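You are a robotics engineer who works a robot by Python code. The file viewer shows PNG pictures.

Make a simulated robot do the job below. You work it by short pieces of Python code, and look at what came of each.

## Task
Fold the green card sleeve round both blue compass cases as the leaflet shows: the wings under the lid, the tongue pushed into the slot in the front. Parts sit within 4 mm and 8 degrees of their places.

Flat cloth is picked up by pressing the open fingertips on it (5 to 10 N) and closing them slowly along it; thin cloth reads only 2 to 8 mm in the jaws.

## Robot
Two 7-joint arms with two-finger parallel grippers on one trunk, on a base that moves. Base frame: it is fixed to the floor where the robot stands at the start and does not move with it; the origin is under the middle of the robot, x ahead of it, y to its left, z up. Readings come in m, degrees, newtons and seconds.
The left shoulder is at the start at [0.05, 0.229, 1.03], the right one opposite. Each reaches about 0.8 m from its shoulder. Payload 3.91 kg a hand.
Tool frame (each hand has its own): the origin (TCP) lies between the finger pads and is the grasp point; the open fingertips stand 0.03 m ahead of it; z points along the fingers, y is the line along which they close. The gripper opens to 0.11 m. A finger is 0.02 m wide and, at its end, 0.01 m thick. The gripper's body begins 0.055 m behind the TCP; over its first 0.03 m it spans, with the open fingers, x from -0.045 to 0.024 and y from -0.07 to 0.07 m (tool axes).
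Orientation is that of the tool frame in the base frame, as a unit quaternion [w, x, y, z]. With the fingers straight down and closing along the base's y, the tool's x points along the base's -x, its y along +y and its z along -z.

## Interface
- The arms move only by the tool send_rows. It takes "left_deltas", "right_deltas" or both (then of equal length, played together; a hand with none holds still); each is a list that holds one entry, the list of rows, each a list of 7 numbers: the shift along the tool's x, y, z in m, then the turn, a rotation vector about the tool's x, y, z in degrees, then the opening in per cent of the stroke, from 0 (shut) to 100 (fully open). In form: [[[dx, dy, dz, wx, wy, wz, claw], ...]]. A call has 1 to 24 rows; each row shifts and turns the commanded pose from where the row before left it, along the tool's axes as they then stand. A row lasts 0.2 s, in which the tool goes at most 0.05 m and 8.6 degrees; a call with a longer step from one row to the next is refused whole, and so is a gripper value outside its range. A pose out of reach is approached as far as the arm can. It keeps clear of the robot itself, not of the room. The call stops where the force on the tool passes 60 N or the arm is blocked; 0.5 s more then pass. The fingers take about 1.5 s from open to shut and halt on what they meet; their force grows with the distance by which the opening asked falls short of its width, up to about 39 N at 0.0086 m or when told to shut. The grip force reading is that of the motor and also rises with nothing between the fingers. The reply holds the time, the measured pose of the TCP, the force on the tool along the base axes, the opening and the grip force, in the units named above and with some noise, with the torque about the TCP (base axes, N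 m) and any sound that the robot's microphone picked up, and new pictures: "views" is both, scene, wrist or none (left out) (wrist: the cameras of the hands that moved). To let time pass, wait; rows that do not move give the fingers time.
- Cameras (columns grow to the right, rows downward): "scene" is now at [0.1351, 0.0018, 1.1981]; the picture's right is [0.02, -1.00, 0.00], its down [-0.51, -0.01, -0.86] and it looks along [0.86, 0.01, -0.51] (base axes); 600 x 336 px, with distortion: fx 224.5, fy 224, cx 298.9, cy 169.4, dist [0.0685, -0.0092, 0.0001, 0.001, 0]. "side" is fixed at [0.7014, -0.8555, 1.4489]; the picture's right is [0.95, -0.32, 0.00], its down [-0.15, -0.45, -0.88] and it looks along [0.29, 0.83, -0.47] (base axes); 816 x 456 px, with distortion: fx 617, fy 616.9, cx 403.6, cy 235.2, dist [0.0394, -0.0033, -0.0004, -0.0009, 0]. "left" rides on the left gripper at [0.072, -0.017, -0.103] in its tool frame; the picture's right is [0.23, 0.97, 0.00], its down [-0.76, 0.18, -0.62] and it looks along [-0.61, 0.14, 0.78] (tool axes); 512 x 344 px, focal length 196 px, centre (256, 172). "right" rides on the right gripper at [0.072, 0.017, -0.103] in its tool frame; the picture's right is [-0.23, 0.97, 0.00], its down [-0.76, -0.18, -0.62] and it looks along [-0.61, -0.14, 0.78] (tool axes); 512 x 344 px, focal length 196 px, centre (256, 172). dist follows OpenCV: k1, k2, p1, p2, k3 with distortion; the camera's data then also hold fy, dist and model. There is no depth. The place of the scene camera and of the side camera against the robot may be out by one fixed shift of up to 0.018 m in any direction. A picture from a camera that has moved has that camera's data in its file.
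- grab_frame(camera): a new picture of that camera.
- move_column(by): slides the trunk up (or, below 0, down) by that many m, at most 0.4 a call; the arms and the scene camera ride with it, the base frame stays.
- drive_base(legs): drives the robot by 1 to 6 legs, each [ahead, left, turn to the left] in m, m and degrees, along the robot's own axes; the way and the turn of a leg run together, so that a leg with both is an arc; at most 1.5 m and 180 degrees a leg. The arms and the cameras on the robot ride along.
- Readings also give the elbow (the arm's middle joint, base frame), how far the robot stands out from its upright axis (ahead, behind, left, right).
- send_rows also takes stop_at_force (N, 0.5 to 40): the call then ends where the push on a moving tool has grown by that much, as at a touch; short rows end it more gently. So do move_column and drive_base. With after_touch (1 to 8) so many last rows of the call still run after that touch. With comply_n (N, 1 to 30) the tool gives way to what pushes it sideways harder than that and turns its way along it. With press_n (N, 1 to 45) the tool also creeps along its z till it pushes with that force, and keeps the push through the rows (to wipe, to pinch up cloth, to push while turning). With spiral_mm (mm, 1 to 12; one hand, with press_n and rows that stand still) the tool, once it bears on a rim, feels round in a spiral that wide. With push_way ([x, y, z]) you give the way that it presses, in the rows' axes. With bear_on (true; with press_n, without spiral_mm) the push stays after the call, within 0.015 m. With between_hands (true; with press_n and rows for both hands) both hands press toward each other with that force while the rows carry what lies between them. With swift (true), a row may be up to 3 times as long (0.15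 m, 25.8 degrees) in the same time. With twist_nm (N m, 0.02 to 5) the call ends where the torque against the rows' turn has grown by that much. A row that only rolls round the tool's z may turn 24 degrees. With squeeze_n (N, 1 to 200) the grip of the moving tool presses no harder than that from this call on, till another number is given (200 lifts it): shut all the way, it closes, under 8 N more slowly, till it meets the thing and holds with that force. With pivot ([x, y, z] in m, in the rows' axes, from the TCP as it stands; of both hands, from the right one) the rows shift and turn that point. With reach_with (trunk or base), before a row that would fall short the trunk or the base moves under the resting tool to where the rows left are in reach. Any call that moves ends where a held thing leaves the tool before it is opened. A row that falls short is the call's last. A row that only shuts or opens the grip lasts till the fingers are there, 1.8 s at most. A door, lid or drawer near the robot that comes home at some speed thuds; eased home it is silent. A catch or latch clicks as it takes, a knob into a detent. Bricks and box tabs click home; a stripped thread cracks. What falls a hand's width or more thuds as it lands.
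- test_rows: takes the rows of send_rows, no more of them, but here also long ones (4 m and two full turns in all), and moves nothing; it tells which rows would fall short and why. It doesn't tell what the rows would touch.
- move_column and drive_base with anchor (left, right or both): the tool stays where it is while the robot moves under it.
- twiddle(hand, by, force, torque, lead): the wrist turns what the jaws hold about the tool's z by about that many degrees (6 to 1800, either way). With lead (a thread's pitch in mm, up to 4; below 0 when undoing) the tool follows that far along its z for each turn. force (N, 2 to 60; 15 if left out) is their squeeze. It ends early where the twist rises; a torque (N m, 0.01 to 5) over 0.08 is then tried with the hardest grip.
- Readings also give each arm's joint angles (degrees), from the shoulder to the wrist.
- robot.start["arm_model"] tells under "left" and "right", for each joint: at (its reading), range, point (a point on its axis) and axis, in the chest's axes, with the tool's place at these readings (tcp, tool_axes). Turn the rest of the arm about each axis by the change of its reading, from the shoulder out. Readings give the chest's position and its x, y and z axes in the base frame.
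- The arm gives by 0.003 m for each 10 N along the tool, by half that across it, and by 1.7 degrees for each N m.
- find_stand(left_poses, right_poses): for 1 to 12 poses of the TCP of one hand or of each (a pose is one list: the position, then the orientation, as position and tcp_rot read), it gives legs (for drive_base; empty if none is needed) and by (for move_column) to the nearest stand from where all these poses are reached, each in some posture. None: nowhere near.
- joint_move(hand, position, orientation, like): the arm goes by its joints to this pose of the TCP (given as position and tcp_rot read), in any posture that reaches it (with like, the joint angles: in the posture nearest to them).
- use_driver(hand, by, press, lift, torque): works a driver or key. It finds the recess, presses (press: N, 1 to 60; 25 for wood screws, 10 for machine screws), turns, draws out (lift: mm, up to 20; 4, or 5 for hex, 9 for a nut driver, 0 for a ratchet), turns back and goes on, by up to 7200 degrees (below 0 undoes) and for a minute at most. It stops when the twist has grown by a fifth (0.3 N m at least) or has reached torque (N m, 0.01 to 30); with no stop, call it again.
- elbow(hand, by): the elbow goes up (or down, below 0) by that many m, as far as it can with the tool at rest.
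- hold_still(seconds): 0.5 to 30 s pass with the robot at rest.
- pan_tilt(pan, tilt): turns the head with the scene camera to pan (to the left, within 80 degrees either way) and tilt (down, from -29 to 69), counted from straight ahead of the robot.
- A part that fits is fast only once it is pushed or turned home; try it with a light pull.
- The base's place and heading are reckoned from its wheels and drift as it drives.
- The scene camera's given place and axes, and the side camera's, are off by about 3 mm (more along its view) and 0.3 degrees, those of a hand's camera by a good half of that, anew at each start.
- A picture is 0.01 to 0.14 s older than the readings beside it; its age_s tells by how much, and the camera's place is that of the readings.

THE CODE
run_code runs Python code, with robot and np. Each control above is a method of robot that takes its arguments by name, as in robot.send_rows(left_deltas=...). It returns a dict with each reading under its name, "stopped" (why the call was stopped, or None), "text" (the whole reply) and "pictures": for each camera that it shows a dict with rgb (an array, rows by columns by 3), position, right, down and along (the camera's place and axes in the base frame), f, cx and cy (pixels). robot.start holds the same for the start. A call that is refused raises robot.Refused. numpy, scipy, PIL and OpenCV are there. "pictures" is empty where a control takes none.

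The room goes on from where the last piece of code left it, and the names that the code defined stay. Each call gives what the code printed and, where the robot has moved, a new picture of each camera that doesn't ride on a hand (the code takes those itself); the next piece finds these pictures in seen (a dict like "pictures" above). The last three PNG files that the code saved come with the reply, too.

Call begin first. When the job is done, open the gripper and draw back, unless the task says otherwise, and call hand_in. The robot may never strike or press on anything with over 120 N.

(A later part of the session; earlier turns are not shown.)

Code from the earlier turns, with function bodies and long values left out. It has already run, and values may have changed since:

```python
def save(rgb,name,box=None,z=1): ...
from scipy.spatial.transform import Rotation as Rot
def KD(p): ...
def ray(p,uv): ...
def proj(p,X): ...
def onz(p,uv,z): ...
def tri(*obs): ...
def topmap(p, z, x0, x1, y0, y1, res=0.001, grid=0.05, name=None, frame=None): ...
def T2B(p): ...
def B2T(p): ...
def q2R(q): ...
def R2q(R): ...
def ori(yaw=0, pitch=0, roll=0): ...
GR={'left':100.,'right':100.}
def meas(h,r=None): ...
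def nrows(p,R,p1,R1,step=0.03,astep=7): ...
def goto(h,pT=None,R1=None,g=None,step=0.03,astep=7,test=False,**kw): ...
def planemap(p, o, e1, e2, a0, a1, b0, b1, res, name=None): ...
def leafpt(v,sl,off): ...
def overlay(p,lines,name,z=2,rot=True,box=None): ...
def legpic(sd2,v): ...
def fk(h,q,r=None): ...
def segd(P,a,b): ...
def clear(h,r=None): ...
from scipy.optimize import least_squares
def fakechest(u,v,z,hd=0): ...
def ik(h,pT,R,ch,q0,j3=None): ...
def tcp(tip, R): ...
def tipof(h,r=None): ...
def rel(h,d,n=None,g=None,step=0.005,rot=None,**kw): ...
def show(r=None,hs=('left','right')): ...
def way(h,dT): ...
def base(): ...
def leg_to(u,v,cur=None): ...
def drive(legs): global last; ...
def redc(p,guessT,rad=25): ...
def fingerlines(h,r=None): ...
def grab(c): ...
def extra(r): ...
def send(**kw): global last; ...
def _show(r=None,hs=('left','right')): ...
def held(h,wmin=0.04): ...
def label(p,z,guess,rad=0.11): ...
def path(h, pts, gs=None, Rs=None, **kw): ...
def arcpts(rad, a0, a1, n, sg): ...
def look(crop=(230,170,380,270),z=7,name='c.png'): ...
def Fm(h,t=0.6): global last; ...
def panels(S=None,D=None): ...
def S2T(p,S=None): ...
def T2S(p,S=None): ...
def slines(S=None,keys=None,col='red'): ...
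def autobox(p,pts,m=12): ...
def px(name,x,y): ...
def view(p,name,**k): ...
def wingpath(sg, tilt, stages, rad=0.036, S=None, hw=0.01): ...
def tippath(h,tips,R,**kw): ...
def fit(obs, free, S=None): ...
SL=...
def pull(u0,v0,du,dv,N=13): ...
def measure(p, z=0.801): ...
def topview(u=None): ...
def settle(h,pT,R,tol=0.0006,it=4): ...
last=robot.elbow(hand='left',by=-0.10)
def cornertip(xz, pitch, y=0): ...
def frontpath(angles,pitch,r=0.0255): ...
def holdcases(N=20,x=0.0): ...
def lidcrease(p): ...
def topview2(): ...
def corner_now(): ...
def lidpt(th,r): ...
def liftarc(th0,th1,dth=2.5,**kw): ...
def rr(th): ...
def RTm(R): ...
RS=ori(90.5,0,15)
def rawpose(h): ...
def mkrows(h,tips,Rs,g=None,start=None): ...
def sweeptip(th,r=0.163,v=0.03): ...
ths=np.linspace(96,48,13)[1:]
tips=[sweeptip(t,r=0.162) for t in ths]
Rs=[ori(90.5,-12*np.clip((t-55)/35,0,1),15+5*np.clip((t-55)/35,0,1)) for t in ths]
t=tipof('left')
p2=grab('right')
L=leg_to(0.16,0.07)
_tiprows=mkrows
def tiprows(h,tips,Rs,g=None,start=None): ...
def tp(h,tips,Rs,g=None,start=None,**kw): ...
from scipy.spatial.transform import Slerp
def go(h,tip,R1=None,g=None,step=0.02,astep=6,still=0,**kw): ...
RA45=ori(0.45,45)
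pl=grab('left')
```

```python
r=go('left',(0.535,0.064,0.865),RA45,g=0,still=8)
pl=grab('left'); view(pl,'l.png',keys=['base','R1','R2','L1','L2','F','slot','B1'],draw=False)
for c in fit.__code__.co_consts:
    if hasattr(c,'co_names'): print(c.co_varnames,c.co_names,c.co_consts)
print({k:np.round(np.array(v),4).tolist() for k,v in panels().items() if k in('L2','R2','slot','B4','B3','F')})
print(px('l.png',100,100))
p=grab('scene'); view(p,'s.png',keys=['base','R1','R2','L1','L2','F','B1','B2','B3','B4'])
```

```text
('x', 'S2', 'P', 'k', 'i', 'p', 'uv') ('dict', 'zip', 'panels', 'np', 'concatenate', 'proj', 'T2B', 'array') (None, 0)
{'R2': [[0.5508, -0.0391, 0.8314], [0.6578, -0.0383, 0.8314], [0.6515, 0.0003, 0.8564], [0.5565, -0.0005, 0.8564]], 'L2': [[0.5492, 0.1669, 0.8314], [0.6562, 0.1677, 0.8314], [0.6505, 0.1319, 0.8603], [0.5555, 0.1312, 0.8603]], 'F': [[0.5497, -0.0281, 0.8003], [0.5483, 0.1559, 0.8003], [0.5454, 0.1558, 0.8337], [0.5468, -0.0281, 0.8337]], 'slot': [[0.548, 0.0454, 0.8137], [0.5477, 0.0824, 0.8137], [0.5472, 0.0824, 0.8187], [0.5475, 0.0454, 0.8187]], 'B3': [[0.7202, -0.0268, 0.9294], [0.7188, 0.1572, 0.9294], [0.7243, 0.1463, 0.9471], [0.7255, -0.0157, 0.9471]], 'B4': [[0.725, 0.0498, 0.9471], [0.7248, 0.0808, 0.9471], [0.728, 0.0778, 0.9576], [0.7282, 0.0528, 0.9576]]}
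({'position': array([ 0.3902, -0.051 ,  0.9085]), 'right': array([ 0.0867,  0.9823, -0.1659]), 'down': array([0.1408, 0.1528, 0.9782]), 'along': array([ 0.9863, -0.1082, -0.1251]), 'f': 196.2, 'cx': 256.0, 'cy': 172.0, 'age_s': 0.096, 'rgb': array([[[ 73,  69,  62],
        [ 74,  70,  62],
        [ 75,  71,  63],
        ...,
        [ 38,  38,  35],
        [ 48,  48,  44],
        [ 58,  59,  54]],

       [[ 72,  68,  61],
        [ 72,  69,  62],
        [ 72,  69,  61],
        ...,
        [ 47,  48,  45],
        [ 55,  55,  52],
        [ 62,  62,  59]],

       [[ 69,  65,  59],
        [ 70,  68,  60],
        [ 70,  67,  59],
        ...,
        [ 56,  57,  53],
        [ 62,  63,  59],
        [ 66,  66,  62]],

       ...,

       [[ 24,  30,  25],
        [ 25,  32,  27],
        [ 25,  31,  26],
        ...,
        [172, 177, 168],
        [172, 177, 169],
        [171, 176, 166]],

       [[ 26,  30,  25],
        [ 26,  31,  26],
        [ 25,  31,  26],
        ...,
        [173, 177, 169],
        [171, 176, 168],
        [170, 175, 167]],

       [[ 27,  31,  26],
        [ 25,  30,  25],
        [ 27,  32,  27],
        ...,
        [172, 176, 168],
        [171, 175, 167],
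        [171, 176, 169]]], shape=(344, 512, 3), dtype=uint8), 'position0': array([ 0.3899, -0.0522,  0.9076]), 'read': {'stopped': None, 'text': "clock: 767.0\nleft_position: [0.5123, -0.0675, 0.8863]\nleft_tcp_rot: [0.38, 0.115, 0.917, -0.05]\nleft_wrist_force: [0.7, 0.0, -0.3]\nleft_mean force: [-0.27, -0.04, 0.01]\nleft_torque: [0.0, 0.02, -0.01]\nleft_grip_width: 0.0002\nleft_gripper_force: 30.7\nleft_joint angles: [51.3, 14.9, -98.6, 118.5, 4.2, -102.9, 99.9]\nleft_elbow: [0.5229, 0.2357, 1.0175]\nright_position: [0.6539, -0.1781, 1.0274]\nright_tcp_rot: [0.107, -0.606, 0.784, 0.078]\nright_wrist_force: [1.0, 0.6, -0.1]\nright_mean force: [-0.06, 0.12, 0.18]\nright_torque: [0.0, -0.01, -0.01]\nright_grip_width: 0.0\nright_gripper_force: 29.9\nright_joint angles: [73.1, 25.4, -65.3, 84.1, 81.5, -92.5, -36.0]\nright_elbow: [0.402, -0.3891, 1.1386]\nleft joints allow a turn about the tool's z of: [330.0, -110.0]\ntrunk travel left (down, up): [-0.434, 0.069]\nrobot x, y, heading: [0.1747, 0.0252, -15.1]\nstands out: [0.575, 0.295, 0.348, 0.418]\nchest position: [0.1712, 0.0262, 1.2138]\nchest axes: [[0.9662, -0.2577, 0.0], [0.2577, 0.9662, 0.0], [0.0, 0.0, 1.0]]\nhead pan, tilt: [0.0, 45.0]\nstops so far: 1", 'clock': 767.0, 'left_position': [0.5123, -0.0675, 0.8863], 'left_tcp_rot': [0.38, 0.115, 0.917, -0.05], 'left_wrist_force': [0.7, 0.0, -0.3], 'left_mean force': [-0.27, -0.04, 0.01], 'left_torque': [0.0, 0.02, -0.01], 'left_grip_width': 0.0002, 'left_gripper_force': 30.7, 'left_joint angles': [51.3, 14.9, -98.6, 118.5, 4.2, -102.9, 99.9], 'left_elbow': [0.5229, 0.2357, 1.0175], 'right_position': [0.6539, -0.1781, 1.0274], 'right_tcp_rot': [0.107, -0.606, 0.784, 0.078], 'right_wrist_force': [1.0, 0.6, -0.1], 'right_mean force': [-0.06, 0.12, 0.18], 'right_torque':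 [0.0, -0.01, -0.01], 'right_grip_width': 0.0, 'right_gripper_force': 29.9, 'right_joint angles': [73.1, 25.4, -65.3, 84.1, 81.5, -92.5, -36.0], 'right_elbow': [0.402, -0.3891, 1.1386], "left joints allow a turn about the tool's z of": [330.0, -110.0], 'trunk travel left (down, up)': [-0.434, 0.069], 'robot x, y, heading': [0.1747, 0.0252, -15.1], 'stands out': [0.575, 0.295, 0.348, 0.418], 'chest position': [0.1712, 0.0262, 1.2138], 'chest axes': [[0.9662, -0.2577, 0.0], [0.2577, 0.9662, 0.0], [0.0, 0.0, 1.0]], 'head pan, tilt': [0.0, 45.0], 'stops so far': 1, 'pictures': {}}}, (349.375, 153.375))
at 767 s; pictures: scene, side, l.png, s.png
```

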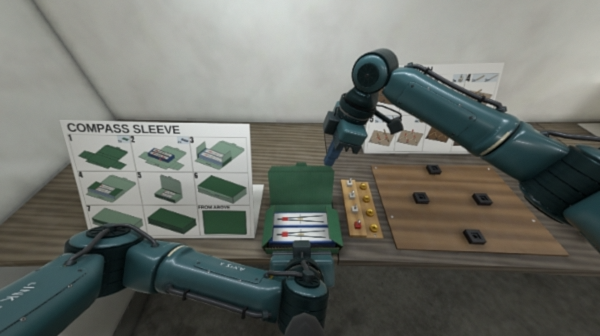

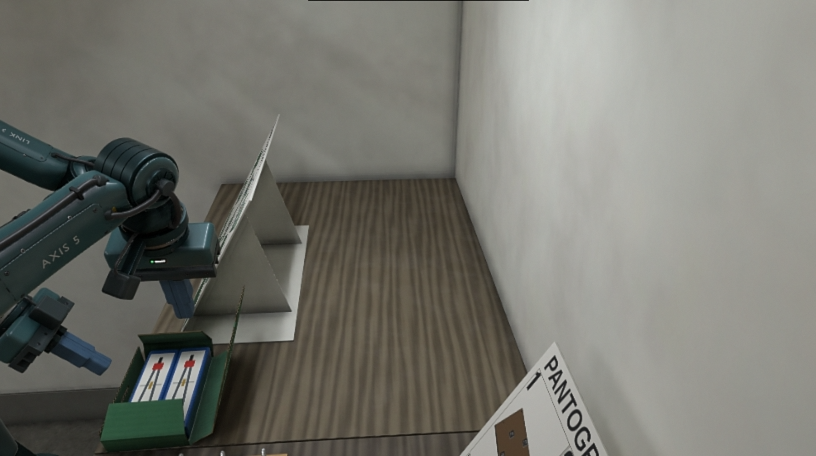

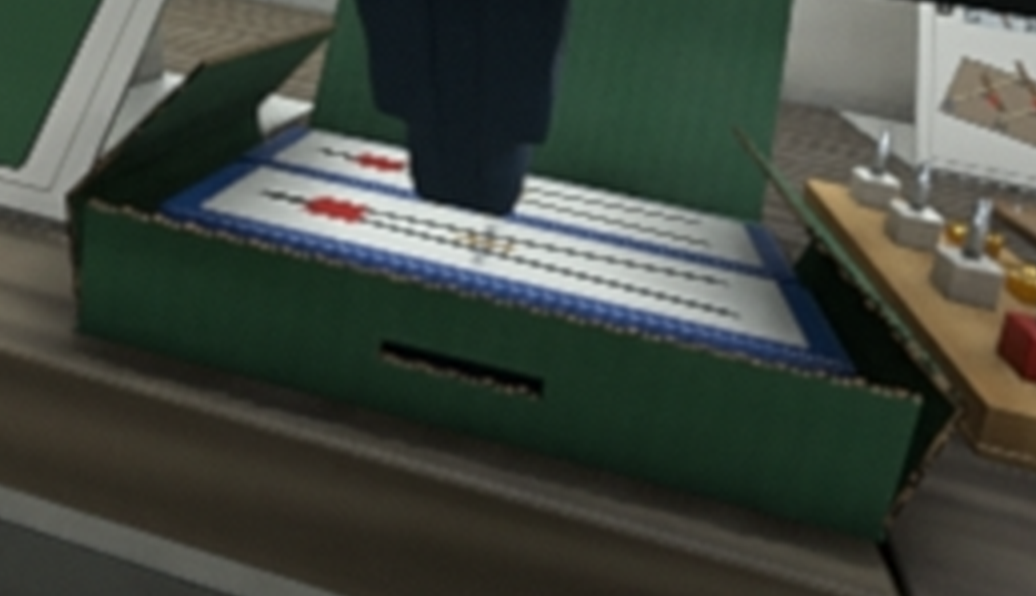

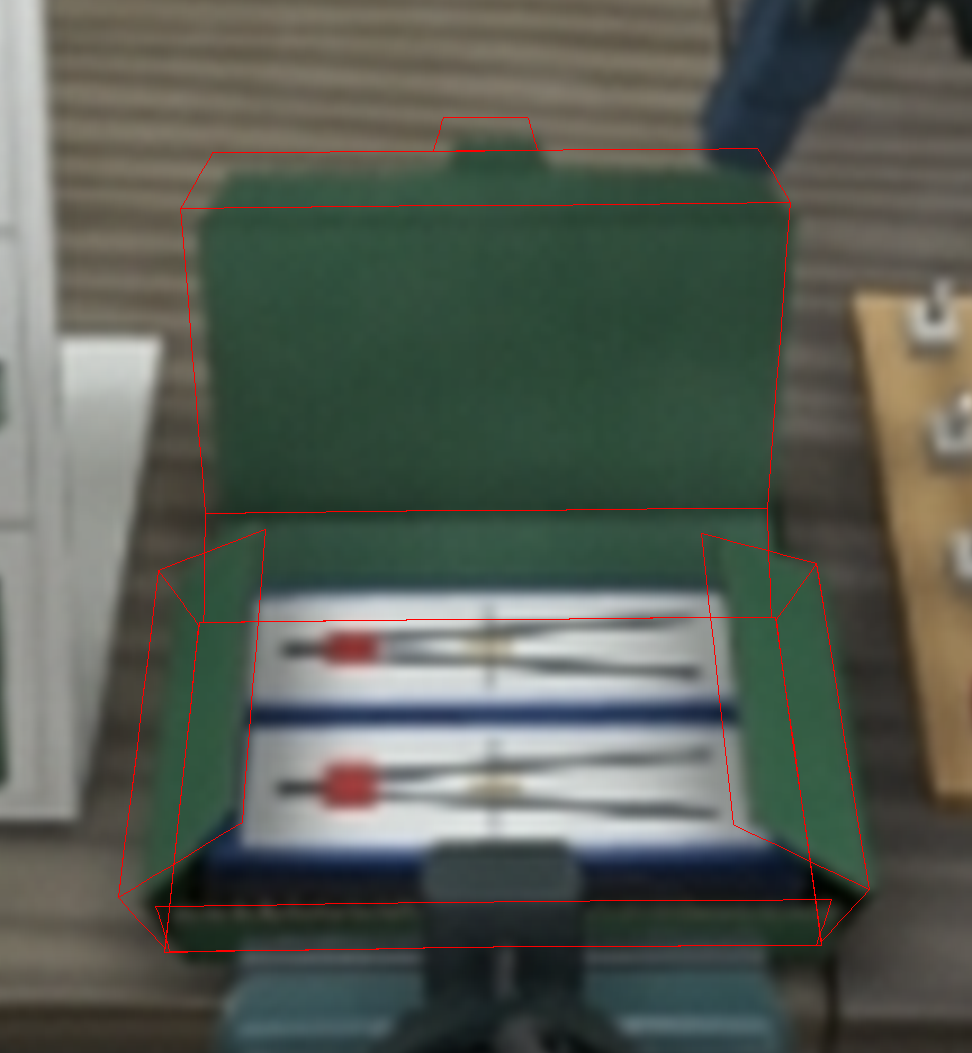

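```python
def fit2(obs,free,S=None):
    S=dict(SL if S is None else S)
    sc={k:(0.001 if k in('u','v','z') else 1) for k in free}
    def f(x):
        S2=dict(S); S2.update({k:S[k]+xi*sc[k] for k,xi in zip(free,x)}); P=panels(S2)
        return np.concatenate([np.ravel(proj(p,T2B(np.array(P[k][i]))))[:2]-np.array(uv) for k,i,(p,uv) in obs])
    o=least_squares(f,np.zeros(len(free)),diff_step=None)
    S.update({k:S[k]+xi*sc[k] for k,xi in zip(free,o.x)})
    print({k:round(float(S[k]),4) for k in free},'res',np.round(o.fun,1)); return S
o=[('L2',3,202,63),('L2',2,333,28),('L2',0,70,197),('L2',1,257,108),('R2',0,958,405),('R2',2,736,128),('R2',3,808,225),('F',1,78,330),('F',0,884,540),('F',2,90,200),('F',3,921,396),('slot',2,382,340),('slot',3,544,378),('slot',1,381,357),('slot',0,541,396)]
obs=[(k,i,px('l.png',x,y)) for k,i,x,y in o]
S=fit2(obs,['u','v','z','yaw','L1','L2','R1','R2','F'])
print({k:np.round(np.array(v),4).tolist() for k,v in panels(S).items() if k in('L2','R2')})
S=fit2(obs,['u','v','yaw','L1','L2','R1','R2','F'])
print({k:np.round(np.array(v),4).tolist() for k,v in panels(S).items() if k in('L2','R2')})
view(pl,'l.png',S=S,keys=['base','R1','R2','L1','L2','F','slot','B1'])
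```

```text
{'u': 0.6081, 'v': 0.0641, 'z': 0.797, 'yaw': 0.5246, 'L1': 78.5833, 'L2': 47.1061, 'R1': 76.2669, 'R2': 63.2306, 'F': 86.8029} res [-0.2 -0.1 -0.7  1.   0.9 -0.3 -0.3  0.1 -0.6 -1.3  1.   1.1  0.2  0.4 -0.5 -0.6  1.3 -0.2  0.1 -0.7  0.1 -0.6 -0.3  1.1 -0.7  0.5  0.2  0.4 -0.4
 -0.1]
{'R2': [[0.5555, -0.0376, 0.8285], [0.6625, -0.0366, 0.8285], [0.6562, -0.0017, 0.8584], [0.5612, -0.0025, 0.8584]], 'L2': [[0.5536, 0.1636, 0.8288], [0.6606, 0.1646, 0.8288], [0.6549, 0.1377, 0.8662], [0.5599, 0.1368, 0.8662]]}
{'u': 0.6041, 'v': 0.0641, 'yaw': 0.4718, 'L1': 80.0653, 'L2': 48.6366, 'R1': 77.5335, 'R2': 64.648, 'F': 87.0677} res [-1.1  0.9 -1.9  1.8  2.4  1.8 -0.1  1.8 -3.   0.   1.7  2.   1.   1.4  1.8  0.7 -1.4 -0.2  2.3  1.5 -2.9  0.5  0.3  2.5 -1.   1.7  0.8  1.6 -0.8
  1. ]
{'R2': [[0.5515, -0.0369, 0.832], [0.6585, -0.036, 0.832], [0.6522, 0.0003, 0.8602], [0.5572, -0.0005, 0.8602]], 'L2': [[0.5498, 0.1627, 0.8323], [0.6568, 0.1636, 0.8323], [0.6511, 0.1348, 0.8682], [0.5561, 0.134, 0.8682]]}
at 767 s; pictures: l.png
```

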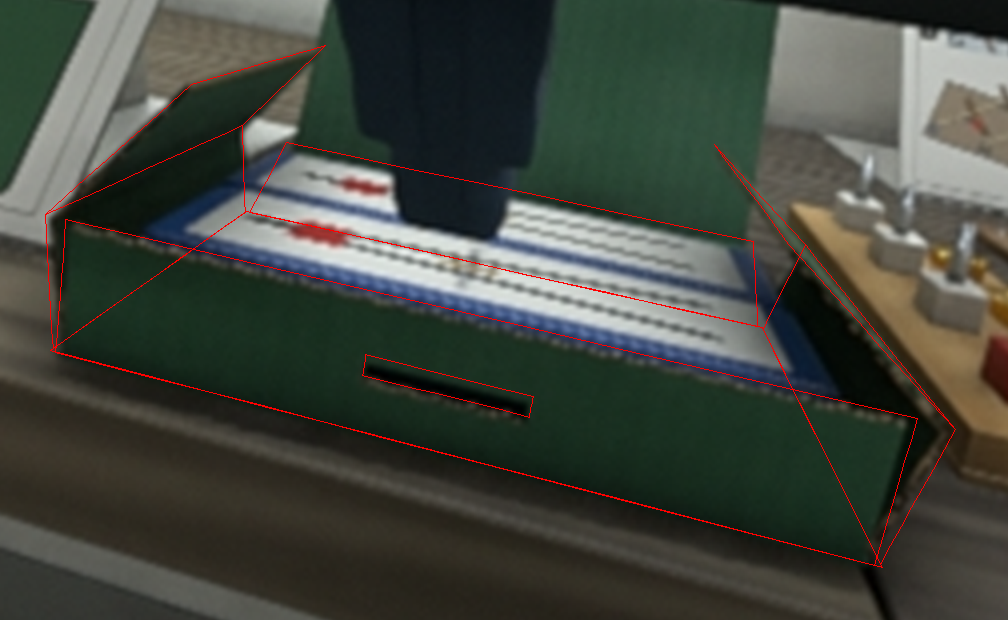

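```python
SL.update(L1=80,L2=48,R1=77,R2=64,F=87)
def RinT(R): return np.array([B2T(c) for c in R.as_matrix().T]).T
def wtip(yi,z,roll,u=0.574,half=0.055,pitch=45):
    R=ori(0.45,pitch,roll); M=RinT(R)
    return np.array([u,0.0641+yi,z])-M@np.array([0.01,half,0]),R
t,R=wtip(0.068,0.880,-13); print(t,RinT(R).round(2))
r=go('left',(0.535,t[1],t[2]),R,g=100,step=0.01,astep=4,still=4)
r=go('left',t,R,g=100,step=0.01,still=1)
show()
pl=grab('left'); view(pl,'l.png',keys=['base','R1','R2','L1','L2','F','slot'])
p=grab('scene'); save(p['rgb'],'s.png',(240,150,380,300),6)
```

```text
[0.5814 0.0802 0.8995] [[-0.71 -0.01  0.71]
 [-0.17  0.97 -0.16]
 [-0.69 -0.23 -0.69]]
left TCP [0.5597 0.0844 0.9197] tip [0.581  0.0796 0.8991] z [ 0.71  -0.161 -0.685] y [-0.004  0.973 -0.232] F [0.1 0.3 0.2] w 0.1102 gf 0.0 elb [0.44 0.42 1.04] j [54, 26, -91, 123, 7, -87, 102]
right TCP [ 0.6776 -0.0063  1.0275] tip [0.6778 0.0016 0.9986] z [ 0.007  0.262 -0.965] y [-1.    -0.002 -0.008] F [-0.2  1.  -0.4] w 0.0 gf 29.7 elb [ 0.49 -0.28  1.14] j [73, 25, -65, 84, 81, -92, -36]
    clr left upper 0.242 fore 0.242 hand 0.135 cam 0.222 SW 0.325
    clr right upper 0.536 fore 0.300 hand 0.205 cam 0.307 SW 0.480
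at 770 s; pictures: scene, side, l.png, s.png
```

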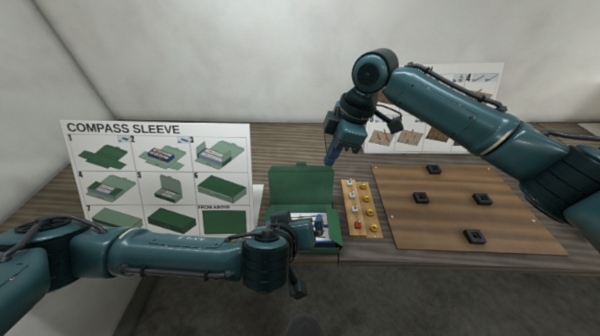

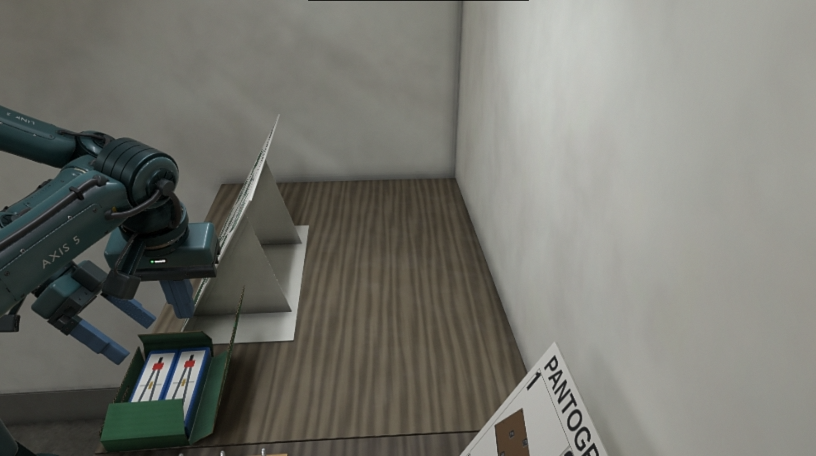

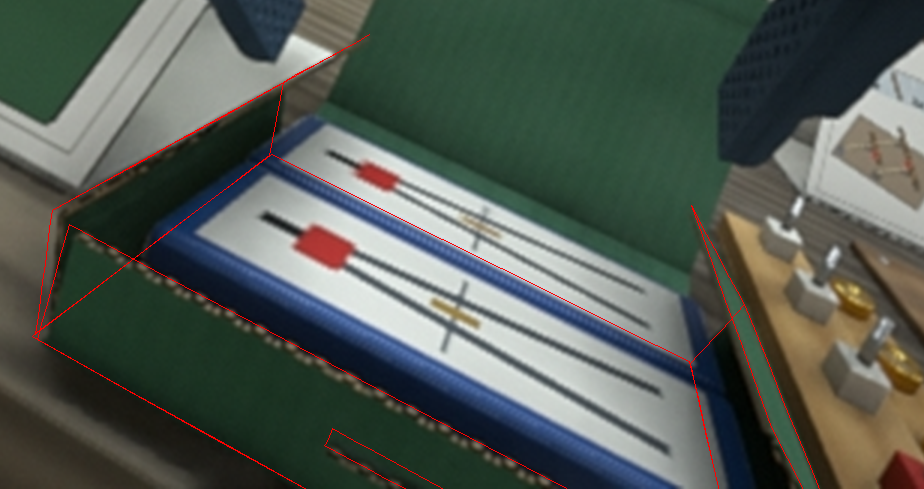

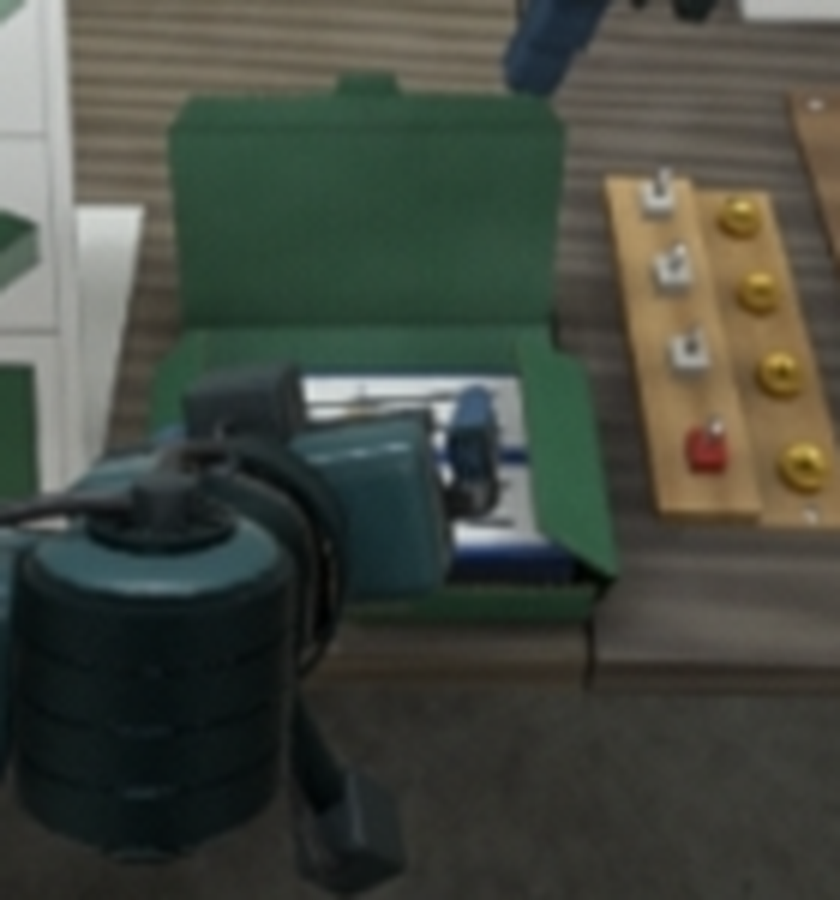

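```python
W=[(0.070,0.872),(0.070,0.867),(0.068,0.862),(0.065,0.857),(0.062,0.852),(0.059,0.847),(0.056,0.843),(0.053,0.840),(0.050,0.839),(0.048,0.839)]
tips=[wtip(y,z,-13)[0] for y,z in W]
r=tp('left',tips,R,100)
print(Fm('left',0.6)); show(None,('left',))
pl=grab('left'); view(pl,'l.png',S=dict(SL,L1=88,L2=82),keys=['base','R1','R2','L1','L2','F','slot'])
p=grab('scene'); save(p['rgb'],'s.png',(240,150,380,300),6)
```

```text
[0.7437 0.712  0.9   ]
left TCP [0.5594 0.0669 0.8797] tip [0.5807 0.062  0.859 ] z [ 0.707 -0.16  -0.689] y [-0.003  0.973 -0.23 ] F [0.7 0.7 0.9] w 0.1102 gf 0.0 elb [0.44 0.4  1.03] j [51, 22, -94, 115, 3, -84, 104]
    clr left upper 0.235 fore 0.235 hand 0.142 cam 0.215 SW 0.358
at 773 s; pictures: scene, side, l.png, s.png
```

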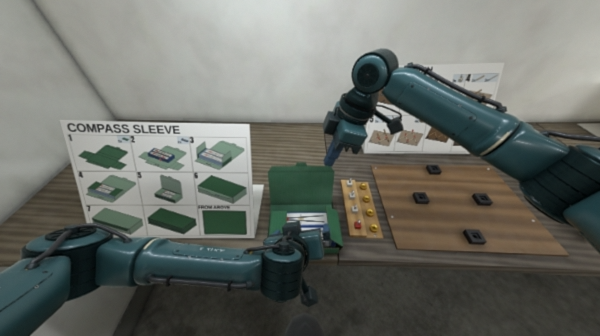

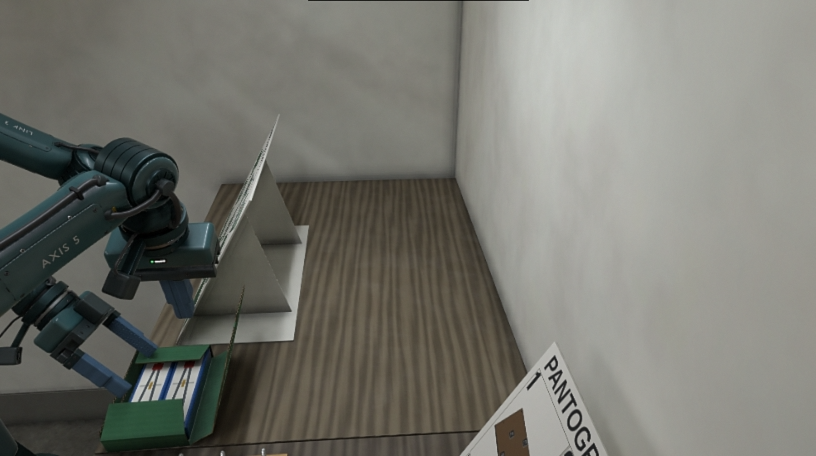

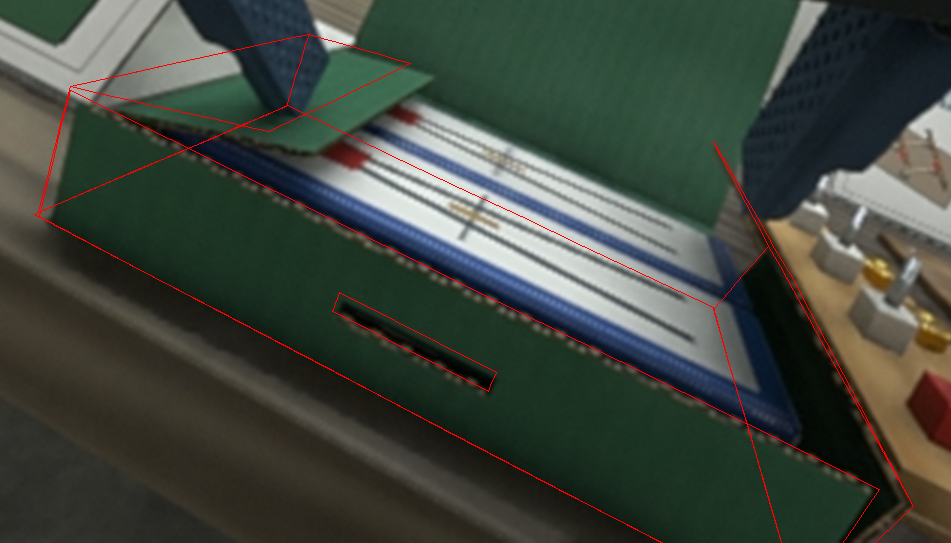

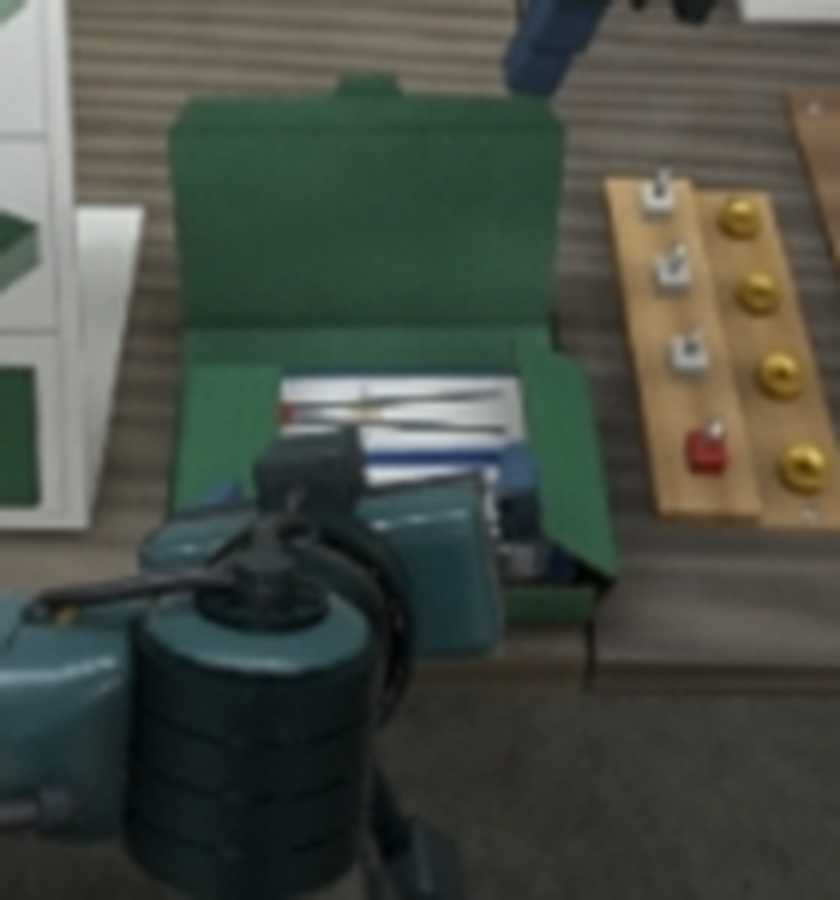

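```python
o=[('L2',3,312,153),('L2',2,433,75),('R2',0,910,510),('R2',2,715,145),('F',1,48,220),('F',2,76,97),('F',3,872,492),('slot',2,343,298),('slot',3,494,378),('slot',1,337,312),('slot',0,489,390)]
obs=[(k,i,px('l.png',x,y)) for k,i,x,y in o]
S=fit2(obs,['u','v','z','L1','L2','R1','R2'],dict(SL,L1=98,L2=75))
print({k:np.round(np.array(v),4).tolist() for k,v in panels(S).items() if k in('L2','R2')})
def fcorners(h):
    p,R=rawpose(h); w=last[h+'_grip_width']/2
    return {n:B2T(p+R.apply([0.01,y,0.03])) for n,y in [('Lo',w+0.01),('Li',w),('Ri',-w),('Ro',-w-0.01)]}
print({k:v.round(4) for k,v in fcorners('left').items()})
p2=grab('right'); save(p2['rgb'][::-1,::-1],'r.png',(0,100,330,344),3)
```

```text
{'u': 0.6055, 'v': 0.0636, 'z': 0.7982, 'L1': 106.4565, 'L2': 60.8447, 'R1': 75.3418, 'R2': 64.7448} res [ 0.3  0.2 -0.5 -0.3  0.1  0.1 -0.1 -0.3  0.5 -0.4 -0.4 -0.  -0.1  0.7  0.1  0.5 -0.9  1.1  0.5 -0.9  0.2 -1.1]
{'R2': [[0.5528, -0.0385, 0.8297], [0.6598, -0.0377, 0.8297], [0.6535, -0.0024, 0.8592], [0.5585, -0.0032, 0.8592]], 'L2': [[0.5513, 0.1475, 0.8294], [0.6583, 0.1483, 0.8294], [0.6527, 0.1034, 0.8395], [0.5577, 0.1027, 0.8395]]}
{'Lo': array([0.5734, 0.1237, 0.8372]), 'Li': array([0.5734, 0.114 , 0.8395]), 'Ri': array([0.5738, 0.0068, 0.8648]), 'Ro': array([ 0.5738, -0.003 ,  0.8671])}
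at 773 s; pictures: r.png
```

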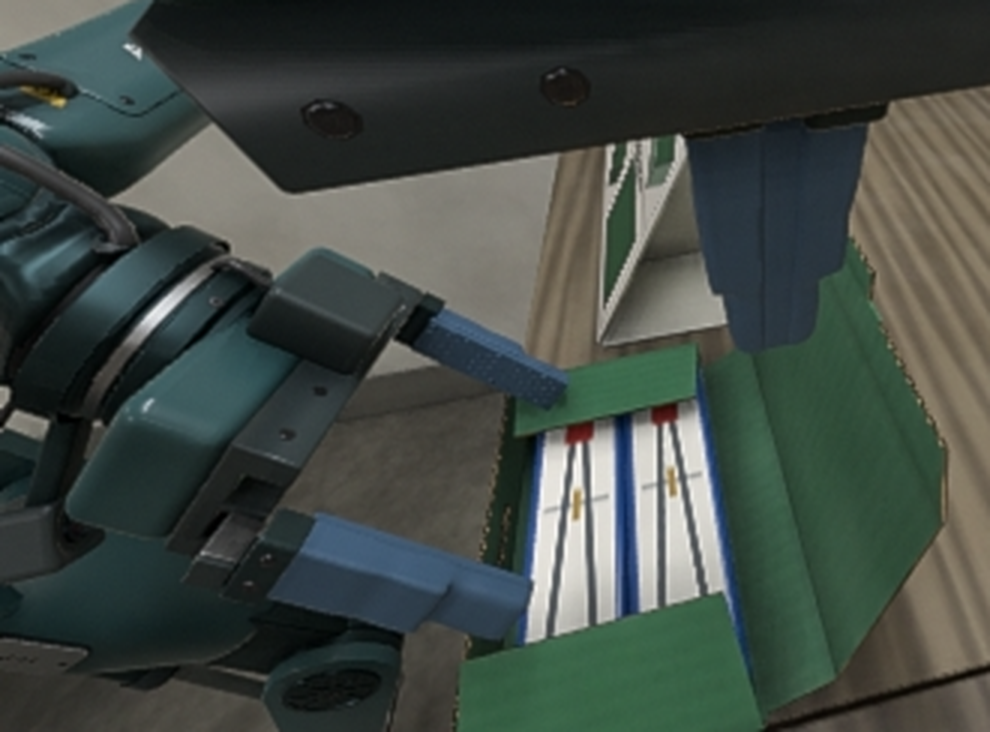

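```python
W=[(0.0487,0.8405,-13),(0.0475,0.841,-13),(0.0475,0.841,-11),(0.0475,0.841,-9),(0.048,0.841,-7),(0.049,0.8405,-5.5),(0.050,0.840,-4.5)]
tr=[wtip(y,z,ro) for y,z,ro in W]
r=tp('left',[a for a,b in tr],[b for a,b in tr],100)
print(Fm('left',0.6)); show(None,('left',))
print({k:v.round(4) for k,v in fcorners('left').items()})
pl=grab('left'); view(pl,'l.png',S=dict(SL,L1=100,L2=66,R1=88,R2=70),keys=['base','R1','R2','L1','L2','F','slot'])
p2=grab('right'); save(p2['rgb'][::-1,::-1],'r.png',(0,100,330,344),3)
```

```text
[1.2225 1.2512 1.4   ]
left TCP [0.5593 0.0598 0.8734] tip [0.5806 0.0582 0.8523] z [ 0.71  -0.053 -0.702] y [-0.012  0.996 -0.087] F [1.2 1.3 1.4] w 0.1101 gf 0.1 elb [0.45 0.37 1.03] j [52, 17, -95, 111, 4, -91, 100]
    clr left upper 0.227 fore 0.227 hand 0.145 cam 0.219 SW 0.376
{'Lo': array([0.5728, 0.1223, 0.8396]), 'Li': array([0.5729, 0.1123, 0.8404]), 'Ri': array([0.5742, 0.0027, 0.8501]), 'Ro': array([ 0.5743, -0.0073,  0.851 ])}
at 775 s; pictures: scene, side, l.png, r.png
```

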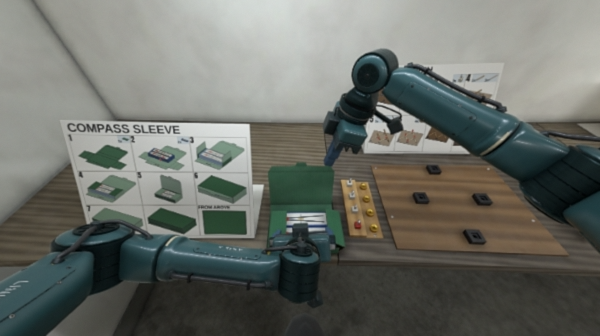

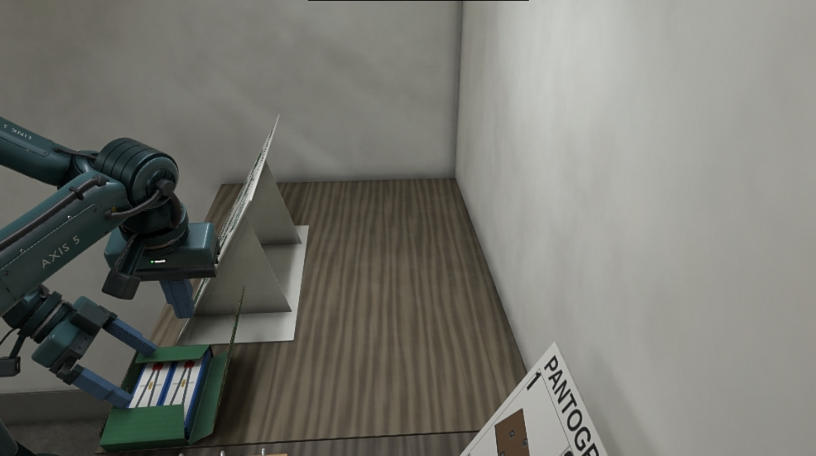

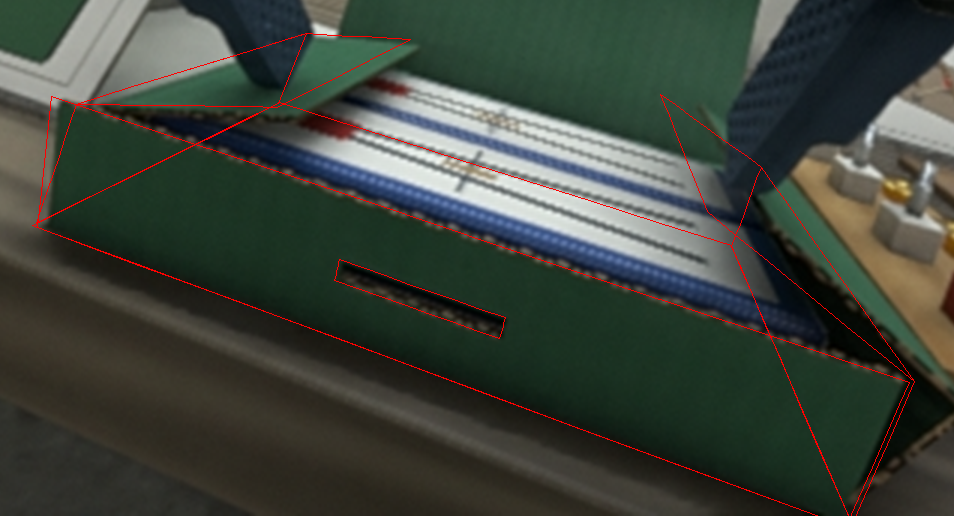

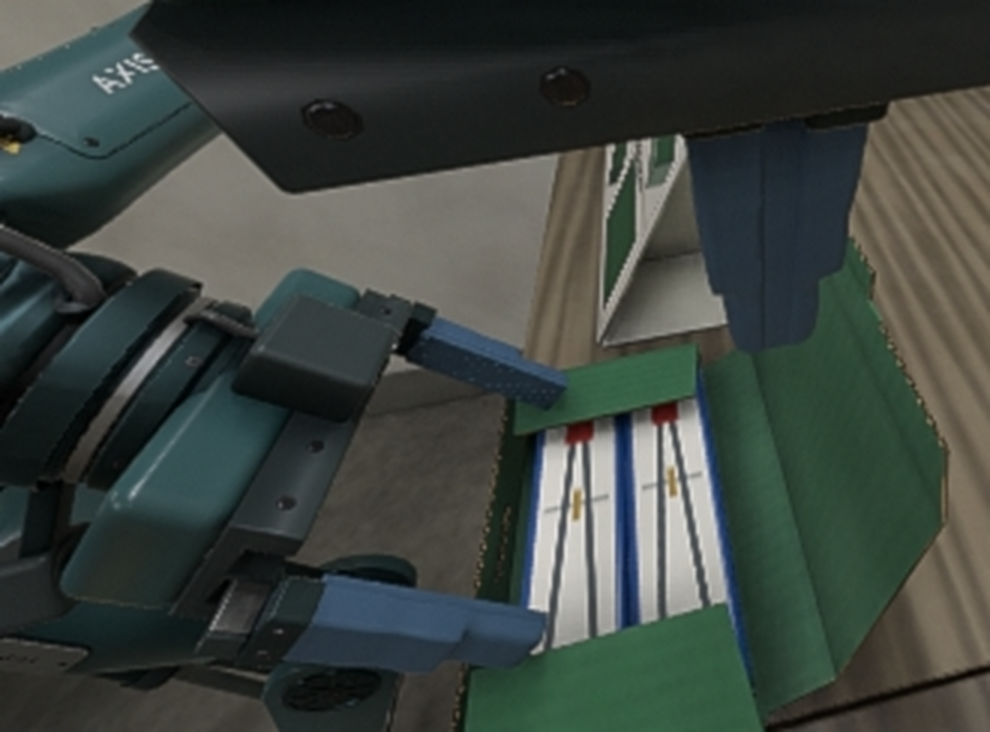

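```python
save(pl['rgb'][::-1,::-1],'l.png',(300,170,400,290),8)
save(p2['rgb'][::-1,::-1],'r.png',(130,280,270,344),7)
```

```text
at 775 s; pictures: l.png, r.png
```

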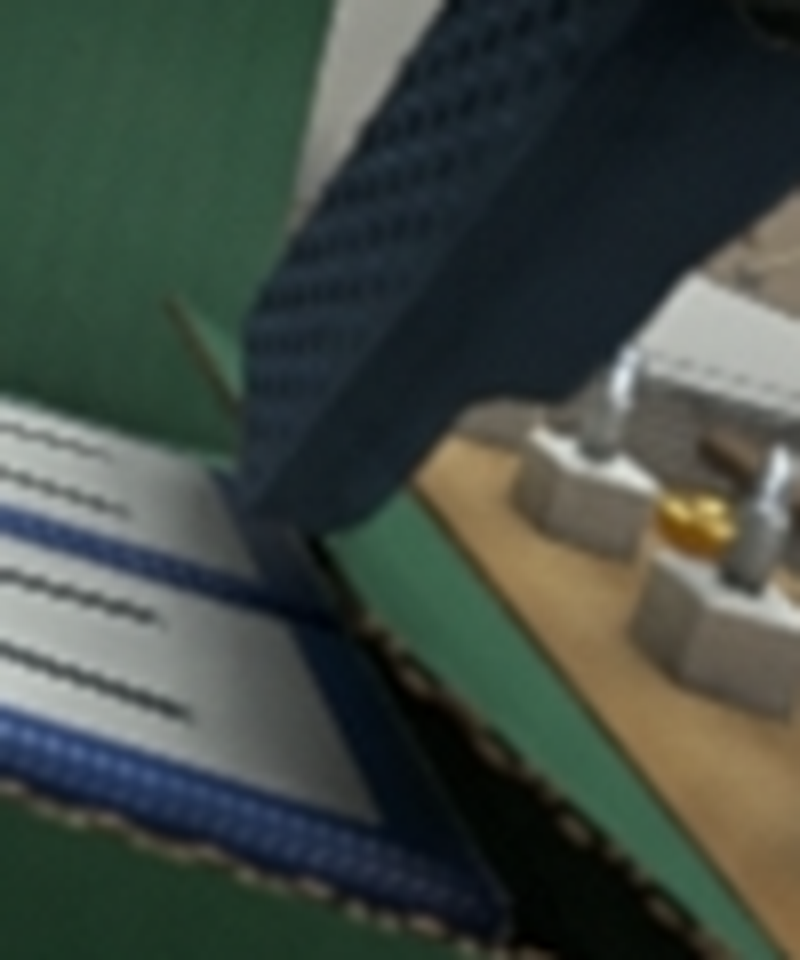

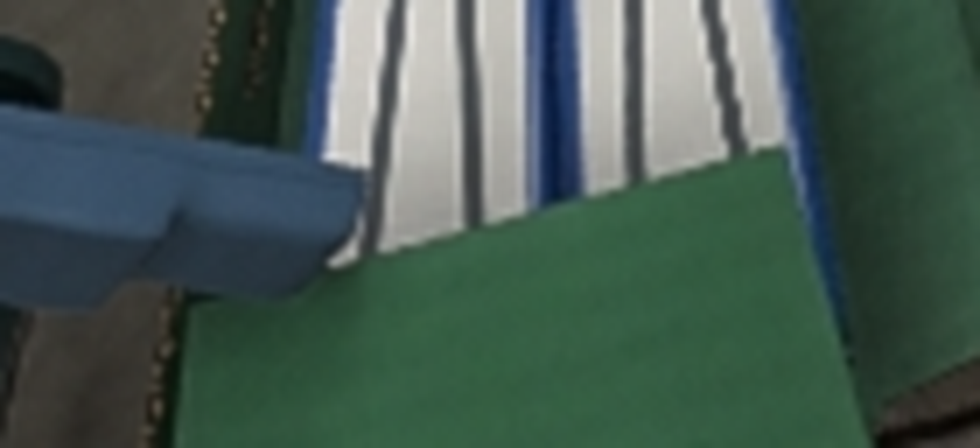

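```python
def wpose(yl,zl,yr,zr,u=0.574,pitch=45):
    w=np.hypot(yl-yr,zl-zr); roll=np.degrees(np.arctan2(zl-zr,yl-yr))
    t,R=wtip(yl,zl,roll,u=u,half=w/2,pitch=pitch); return t,R,min(100,w/0.11*100)
a=np.array([0.0482,0.8404,-0.0614,0.8501]); b=np.array([0.0555,0.8345,-0.0435,0.8345])
seq=[]
for f_,g_ in [(0.15,0.1),(0.3,0.2),(0.45,0.35),(0.6,0.5),(0.72,0.65),(0.84,0.8),(0.93,0.92),(1,1),(1,1)]:
    q=a+(b-a)*np.array([f_,g_,f_,g_]); seq.append(wpose(*q,u=0.5735))
print([round(s[2],1) for s in seq])
r=tp('left',[s[0] for s in seq],[s[1] for s in seq],[float(s[2]) for s in seq])
print(Fm('left',0.6)); show(None,('left',))
print({k:v.round(4) for k,v in fcorners('left').items()})
SL.update(L1=90,L2=88,R1=88,R2=90)
pl=grab('left'); view(pl,'l.png',keys=['base','R1','R2','L1','L2','F','slot'])
p2=grab('right'); save(p2['rgb'][::-1,::-1],'r.png',(0,100,330,344),3)
```

```text
[np.float64(98.5), np.float64(97.0), np.float64(95.5), np.float64(94.0), np.float64(92.7), np.float64(91.6), np.float64(90.7), np.float64(90.0), np.float64(90.0)]
[0.0364 1.0434 1.    ]
left TCP [0.5599 0.0707 0.8626] tip [0.5811 0.0708 0.8414] z [ 0.706  0.004 -0.708] y [-0.002  1.     0.003] F [0. 1. 1.] w 0.0993 gf 0.0 elb [0.45 0.37 1.03] j [52, 16, -97, 110, 5, -92, 97]
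    clr left upper 0.229 fore 0.229 hand 0.136 cam 0.208 SW 0.382
{'Lo': array([0.5739, 0.1305, 0.8345]), 'Li': array([0.5739, 0.1205, 0.8345]), 'Ri': array([0.5741, 0.0212, 0.8341]), 'Ro': array([0.5741, 0.0112, 0.8341])}
at 778 s; pictures: scene, side, l.png, r.png
```

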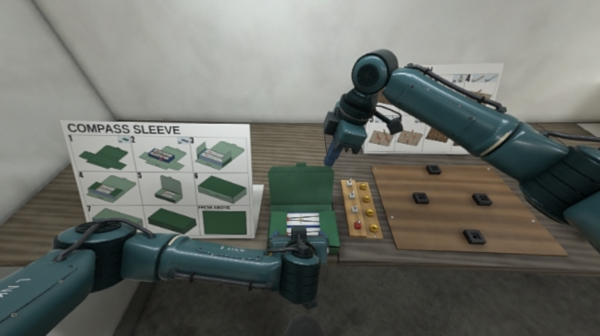

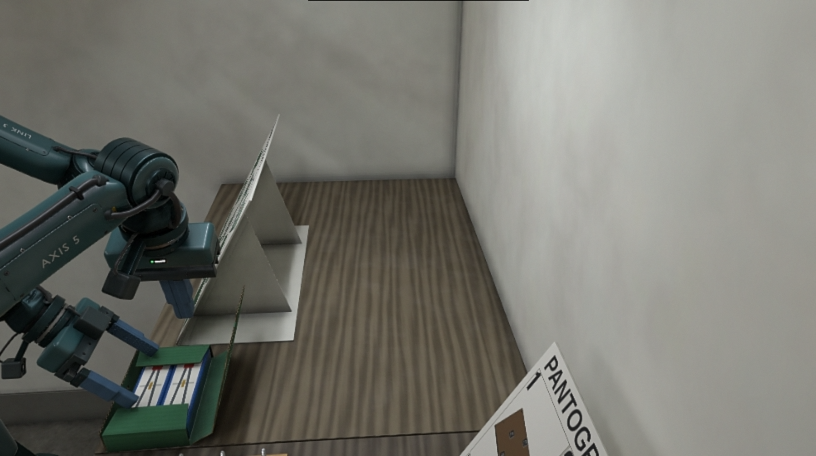

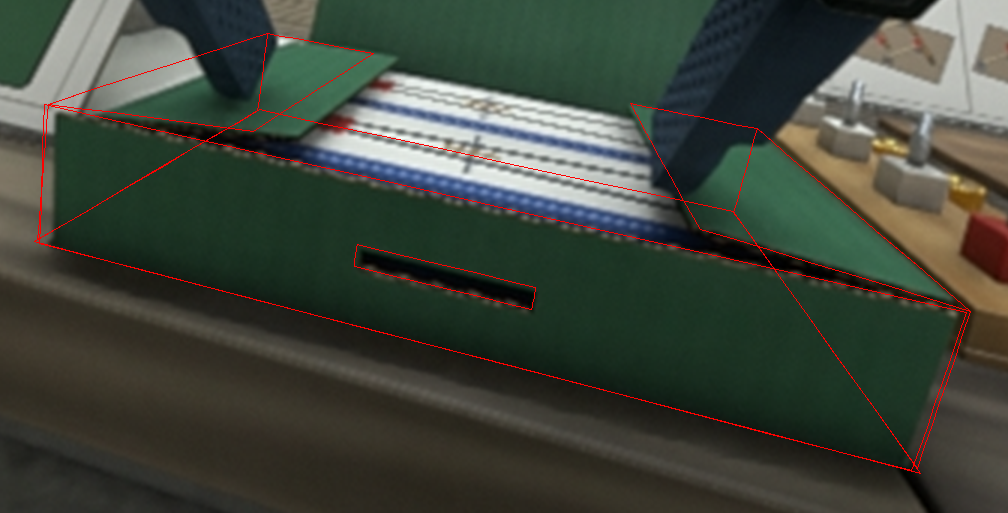

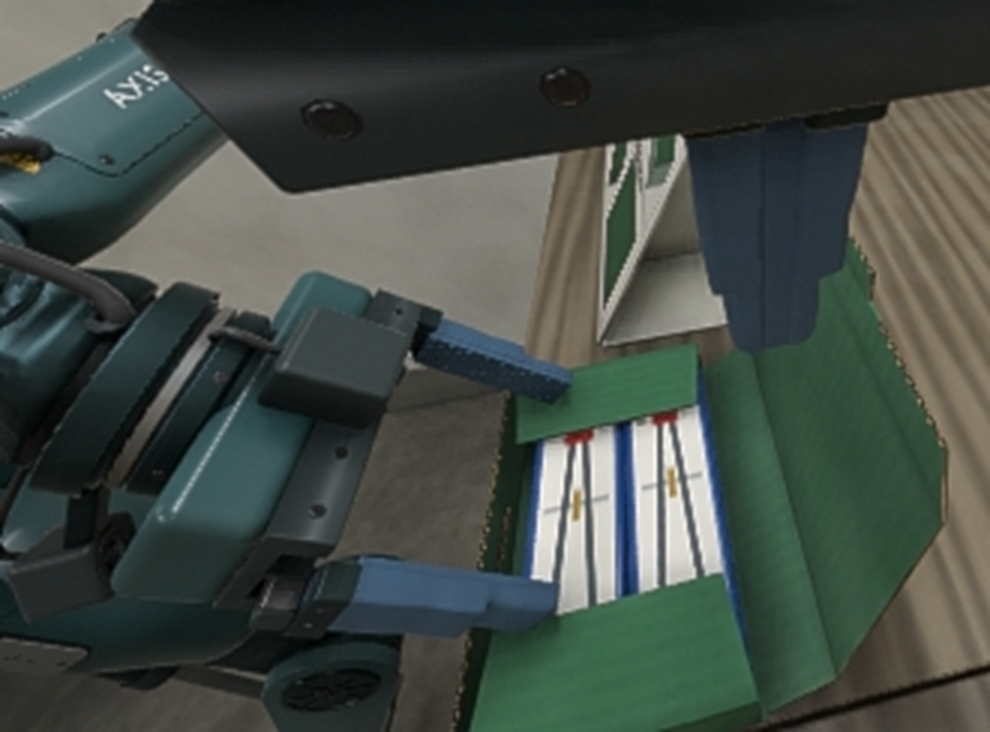

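```python
def prow(h,d,g,rot=(0,0,0)):
    p,R=rawpose(h); return [float(x) for x in list(R.inv().apply(T2B(np.array(d,float))))+list(rot)+[g]]
dn=way('left',np.array([0,0,-1.0])); print(dn)
rows=[prow('left',(0,0,-0.001),90)]*3+[prow('left',(0,0,0),90)]*4
r=send(left_deltas=[rows],press_n=12,push_way=list(map(float,dn)),bear_on=True); GR['left']=90
show(None,('left',)); print({k:v.round(4) for k,v in fcorners('left').items()})
rows=[prow('left',(0,0.0012,0),g) for g in (93.5,97,100)]+[prow('left',(0,0,0),100)]*4
r=send(left_deltas=[rows],press_n=12,push_way=list(map(float,dn)),bear_on=True); GR['left']=100
show(None,('left',)); print({k:v.round(4) for k,v in fcorners('left').items()})
pl=grab('left'); view(pl,'l.png',keys=['base','R1','R2','L1','L2','F','slot'])
p2=grab('right'); save(p2['rgb'][::-1,::-1],'r.png',(0,100,330,344),3)
```

```text
[0.7062463081805711, -0.003343912377481647, 0.7079583112241321]
left TCP [0.5602 0.0713 0.8582] tip [0.5816 0.0717 0.8371] z [ 0.711  0.014 -0.703] y [-0.006  1.     0.014] F [-0.   0.5 12.6] w 0.0994 gf 0.0 elb [0.45 0.36 1.03] j [52, 16, -98, 109, 4, -92, 97]
    clr left upper 0.229 fore 0.229 hand 0.134 cam 0.206 SW 0.386
{'Lo': array([0.5742, 0.1315, 0.8308]), 'Li': array([0.5743, 0.1215, 0.8307]), 'Ri': array([0.5748, 0.0221, 0.8293]), 'Ro': array([0.5749, 0.0121, 0.8292])}
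left TCP [0.56   0.0723 0.8582] tip [0.5815 0.0726 0.8373] z [ 0.716  0.01  -0.698] y [0.001 1.    0.015] F [ 0.2 -2.6 11.5] w 0.1097 gf 0.0 elb [0.45 0.37 1.03] j [52, 16, -98, 109, 4, -92, 97]
    clr left upper 0.230 fore 0.230 hand 0.132 cam 0.205 SW 0.384
{'Lo': array([0.5745, 0.1375, 0.8311]), 'Li': array([0.5745, 0.1275, 0.8309]), 'Ri': array([0.5745, 0.0178, 0.8293]), 'Ro': array([0.5744, 0.0078, 0.8291])}
at 782 s; pictures: scene, side, l.png, r.png
```

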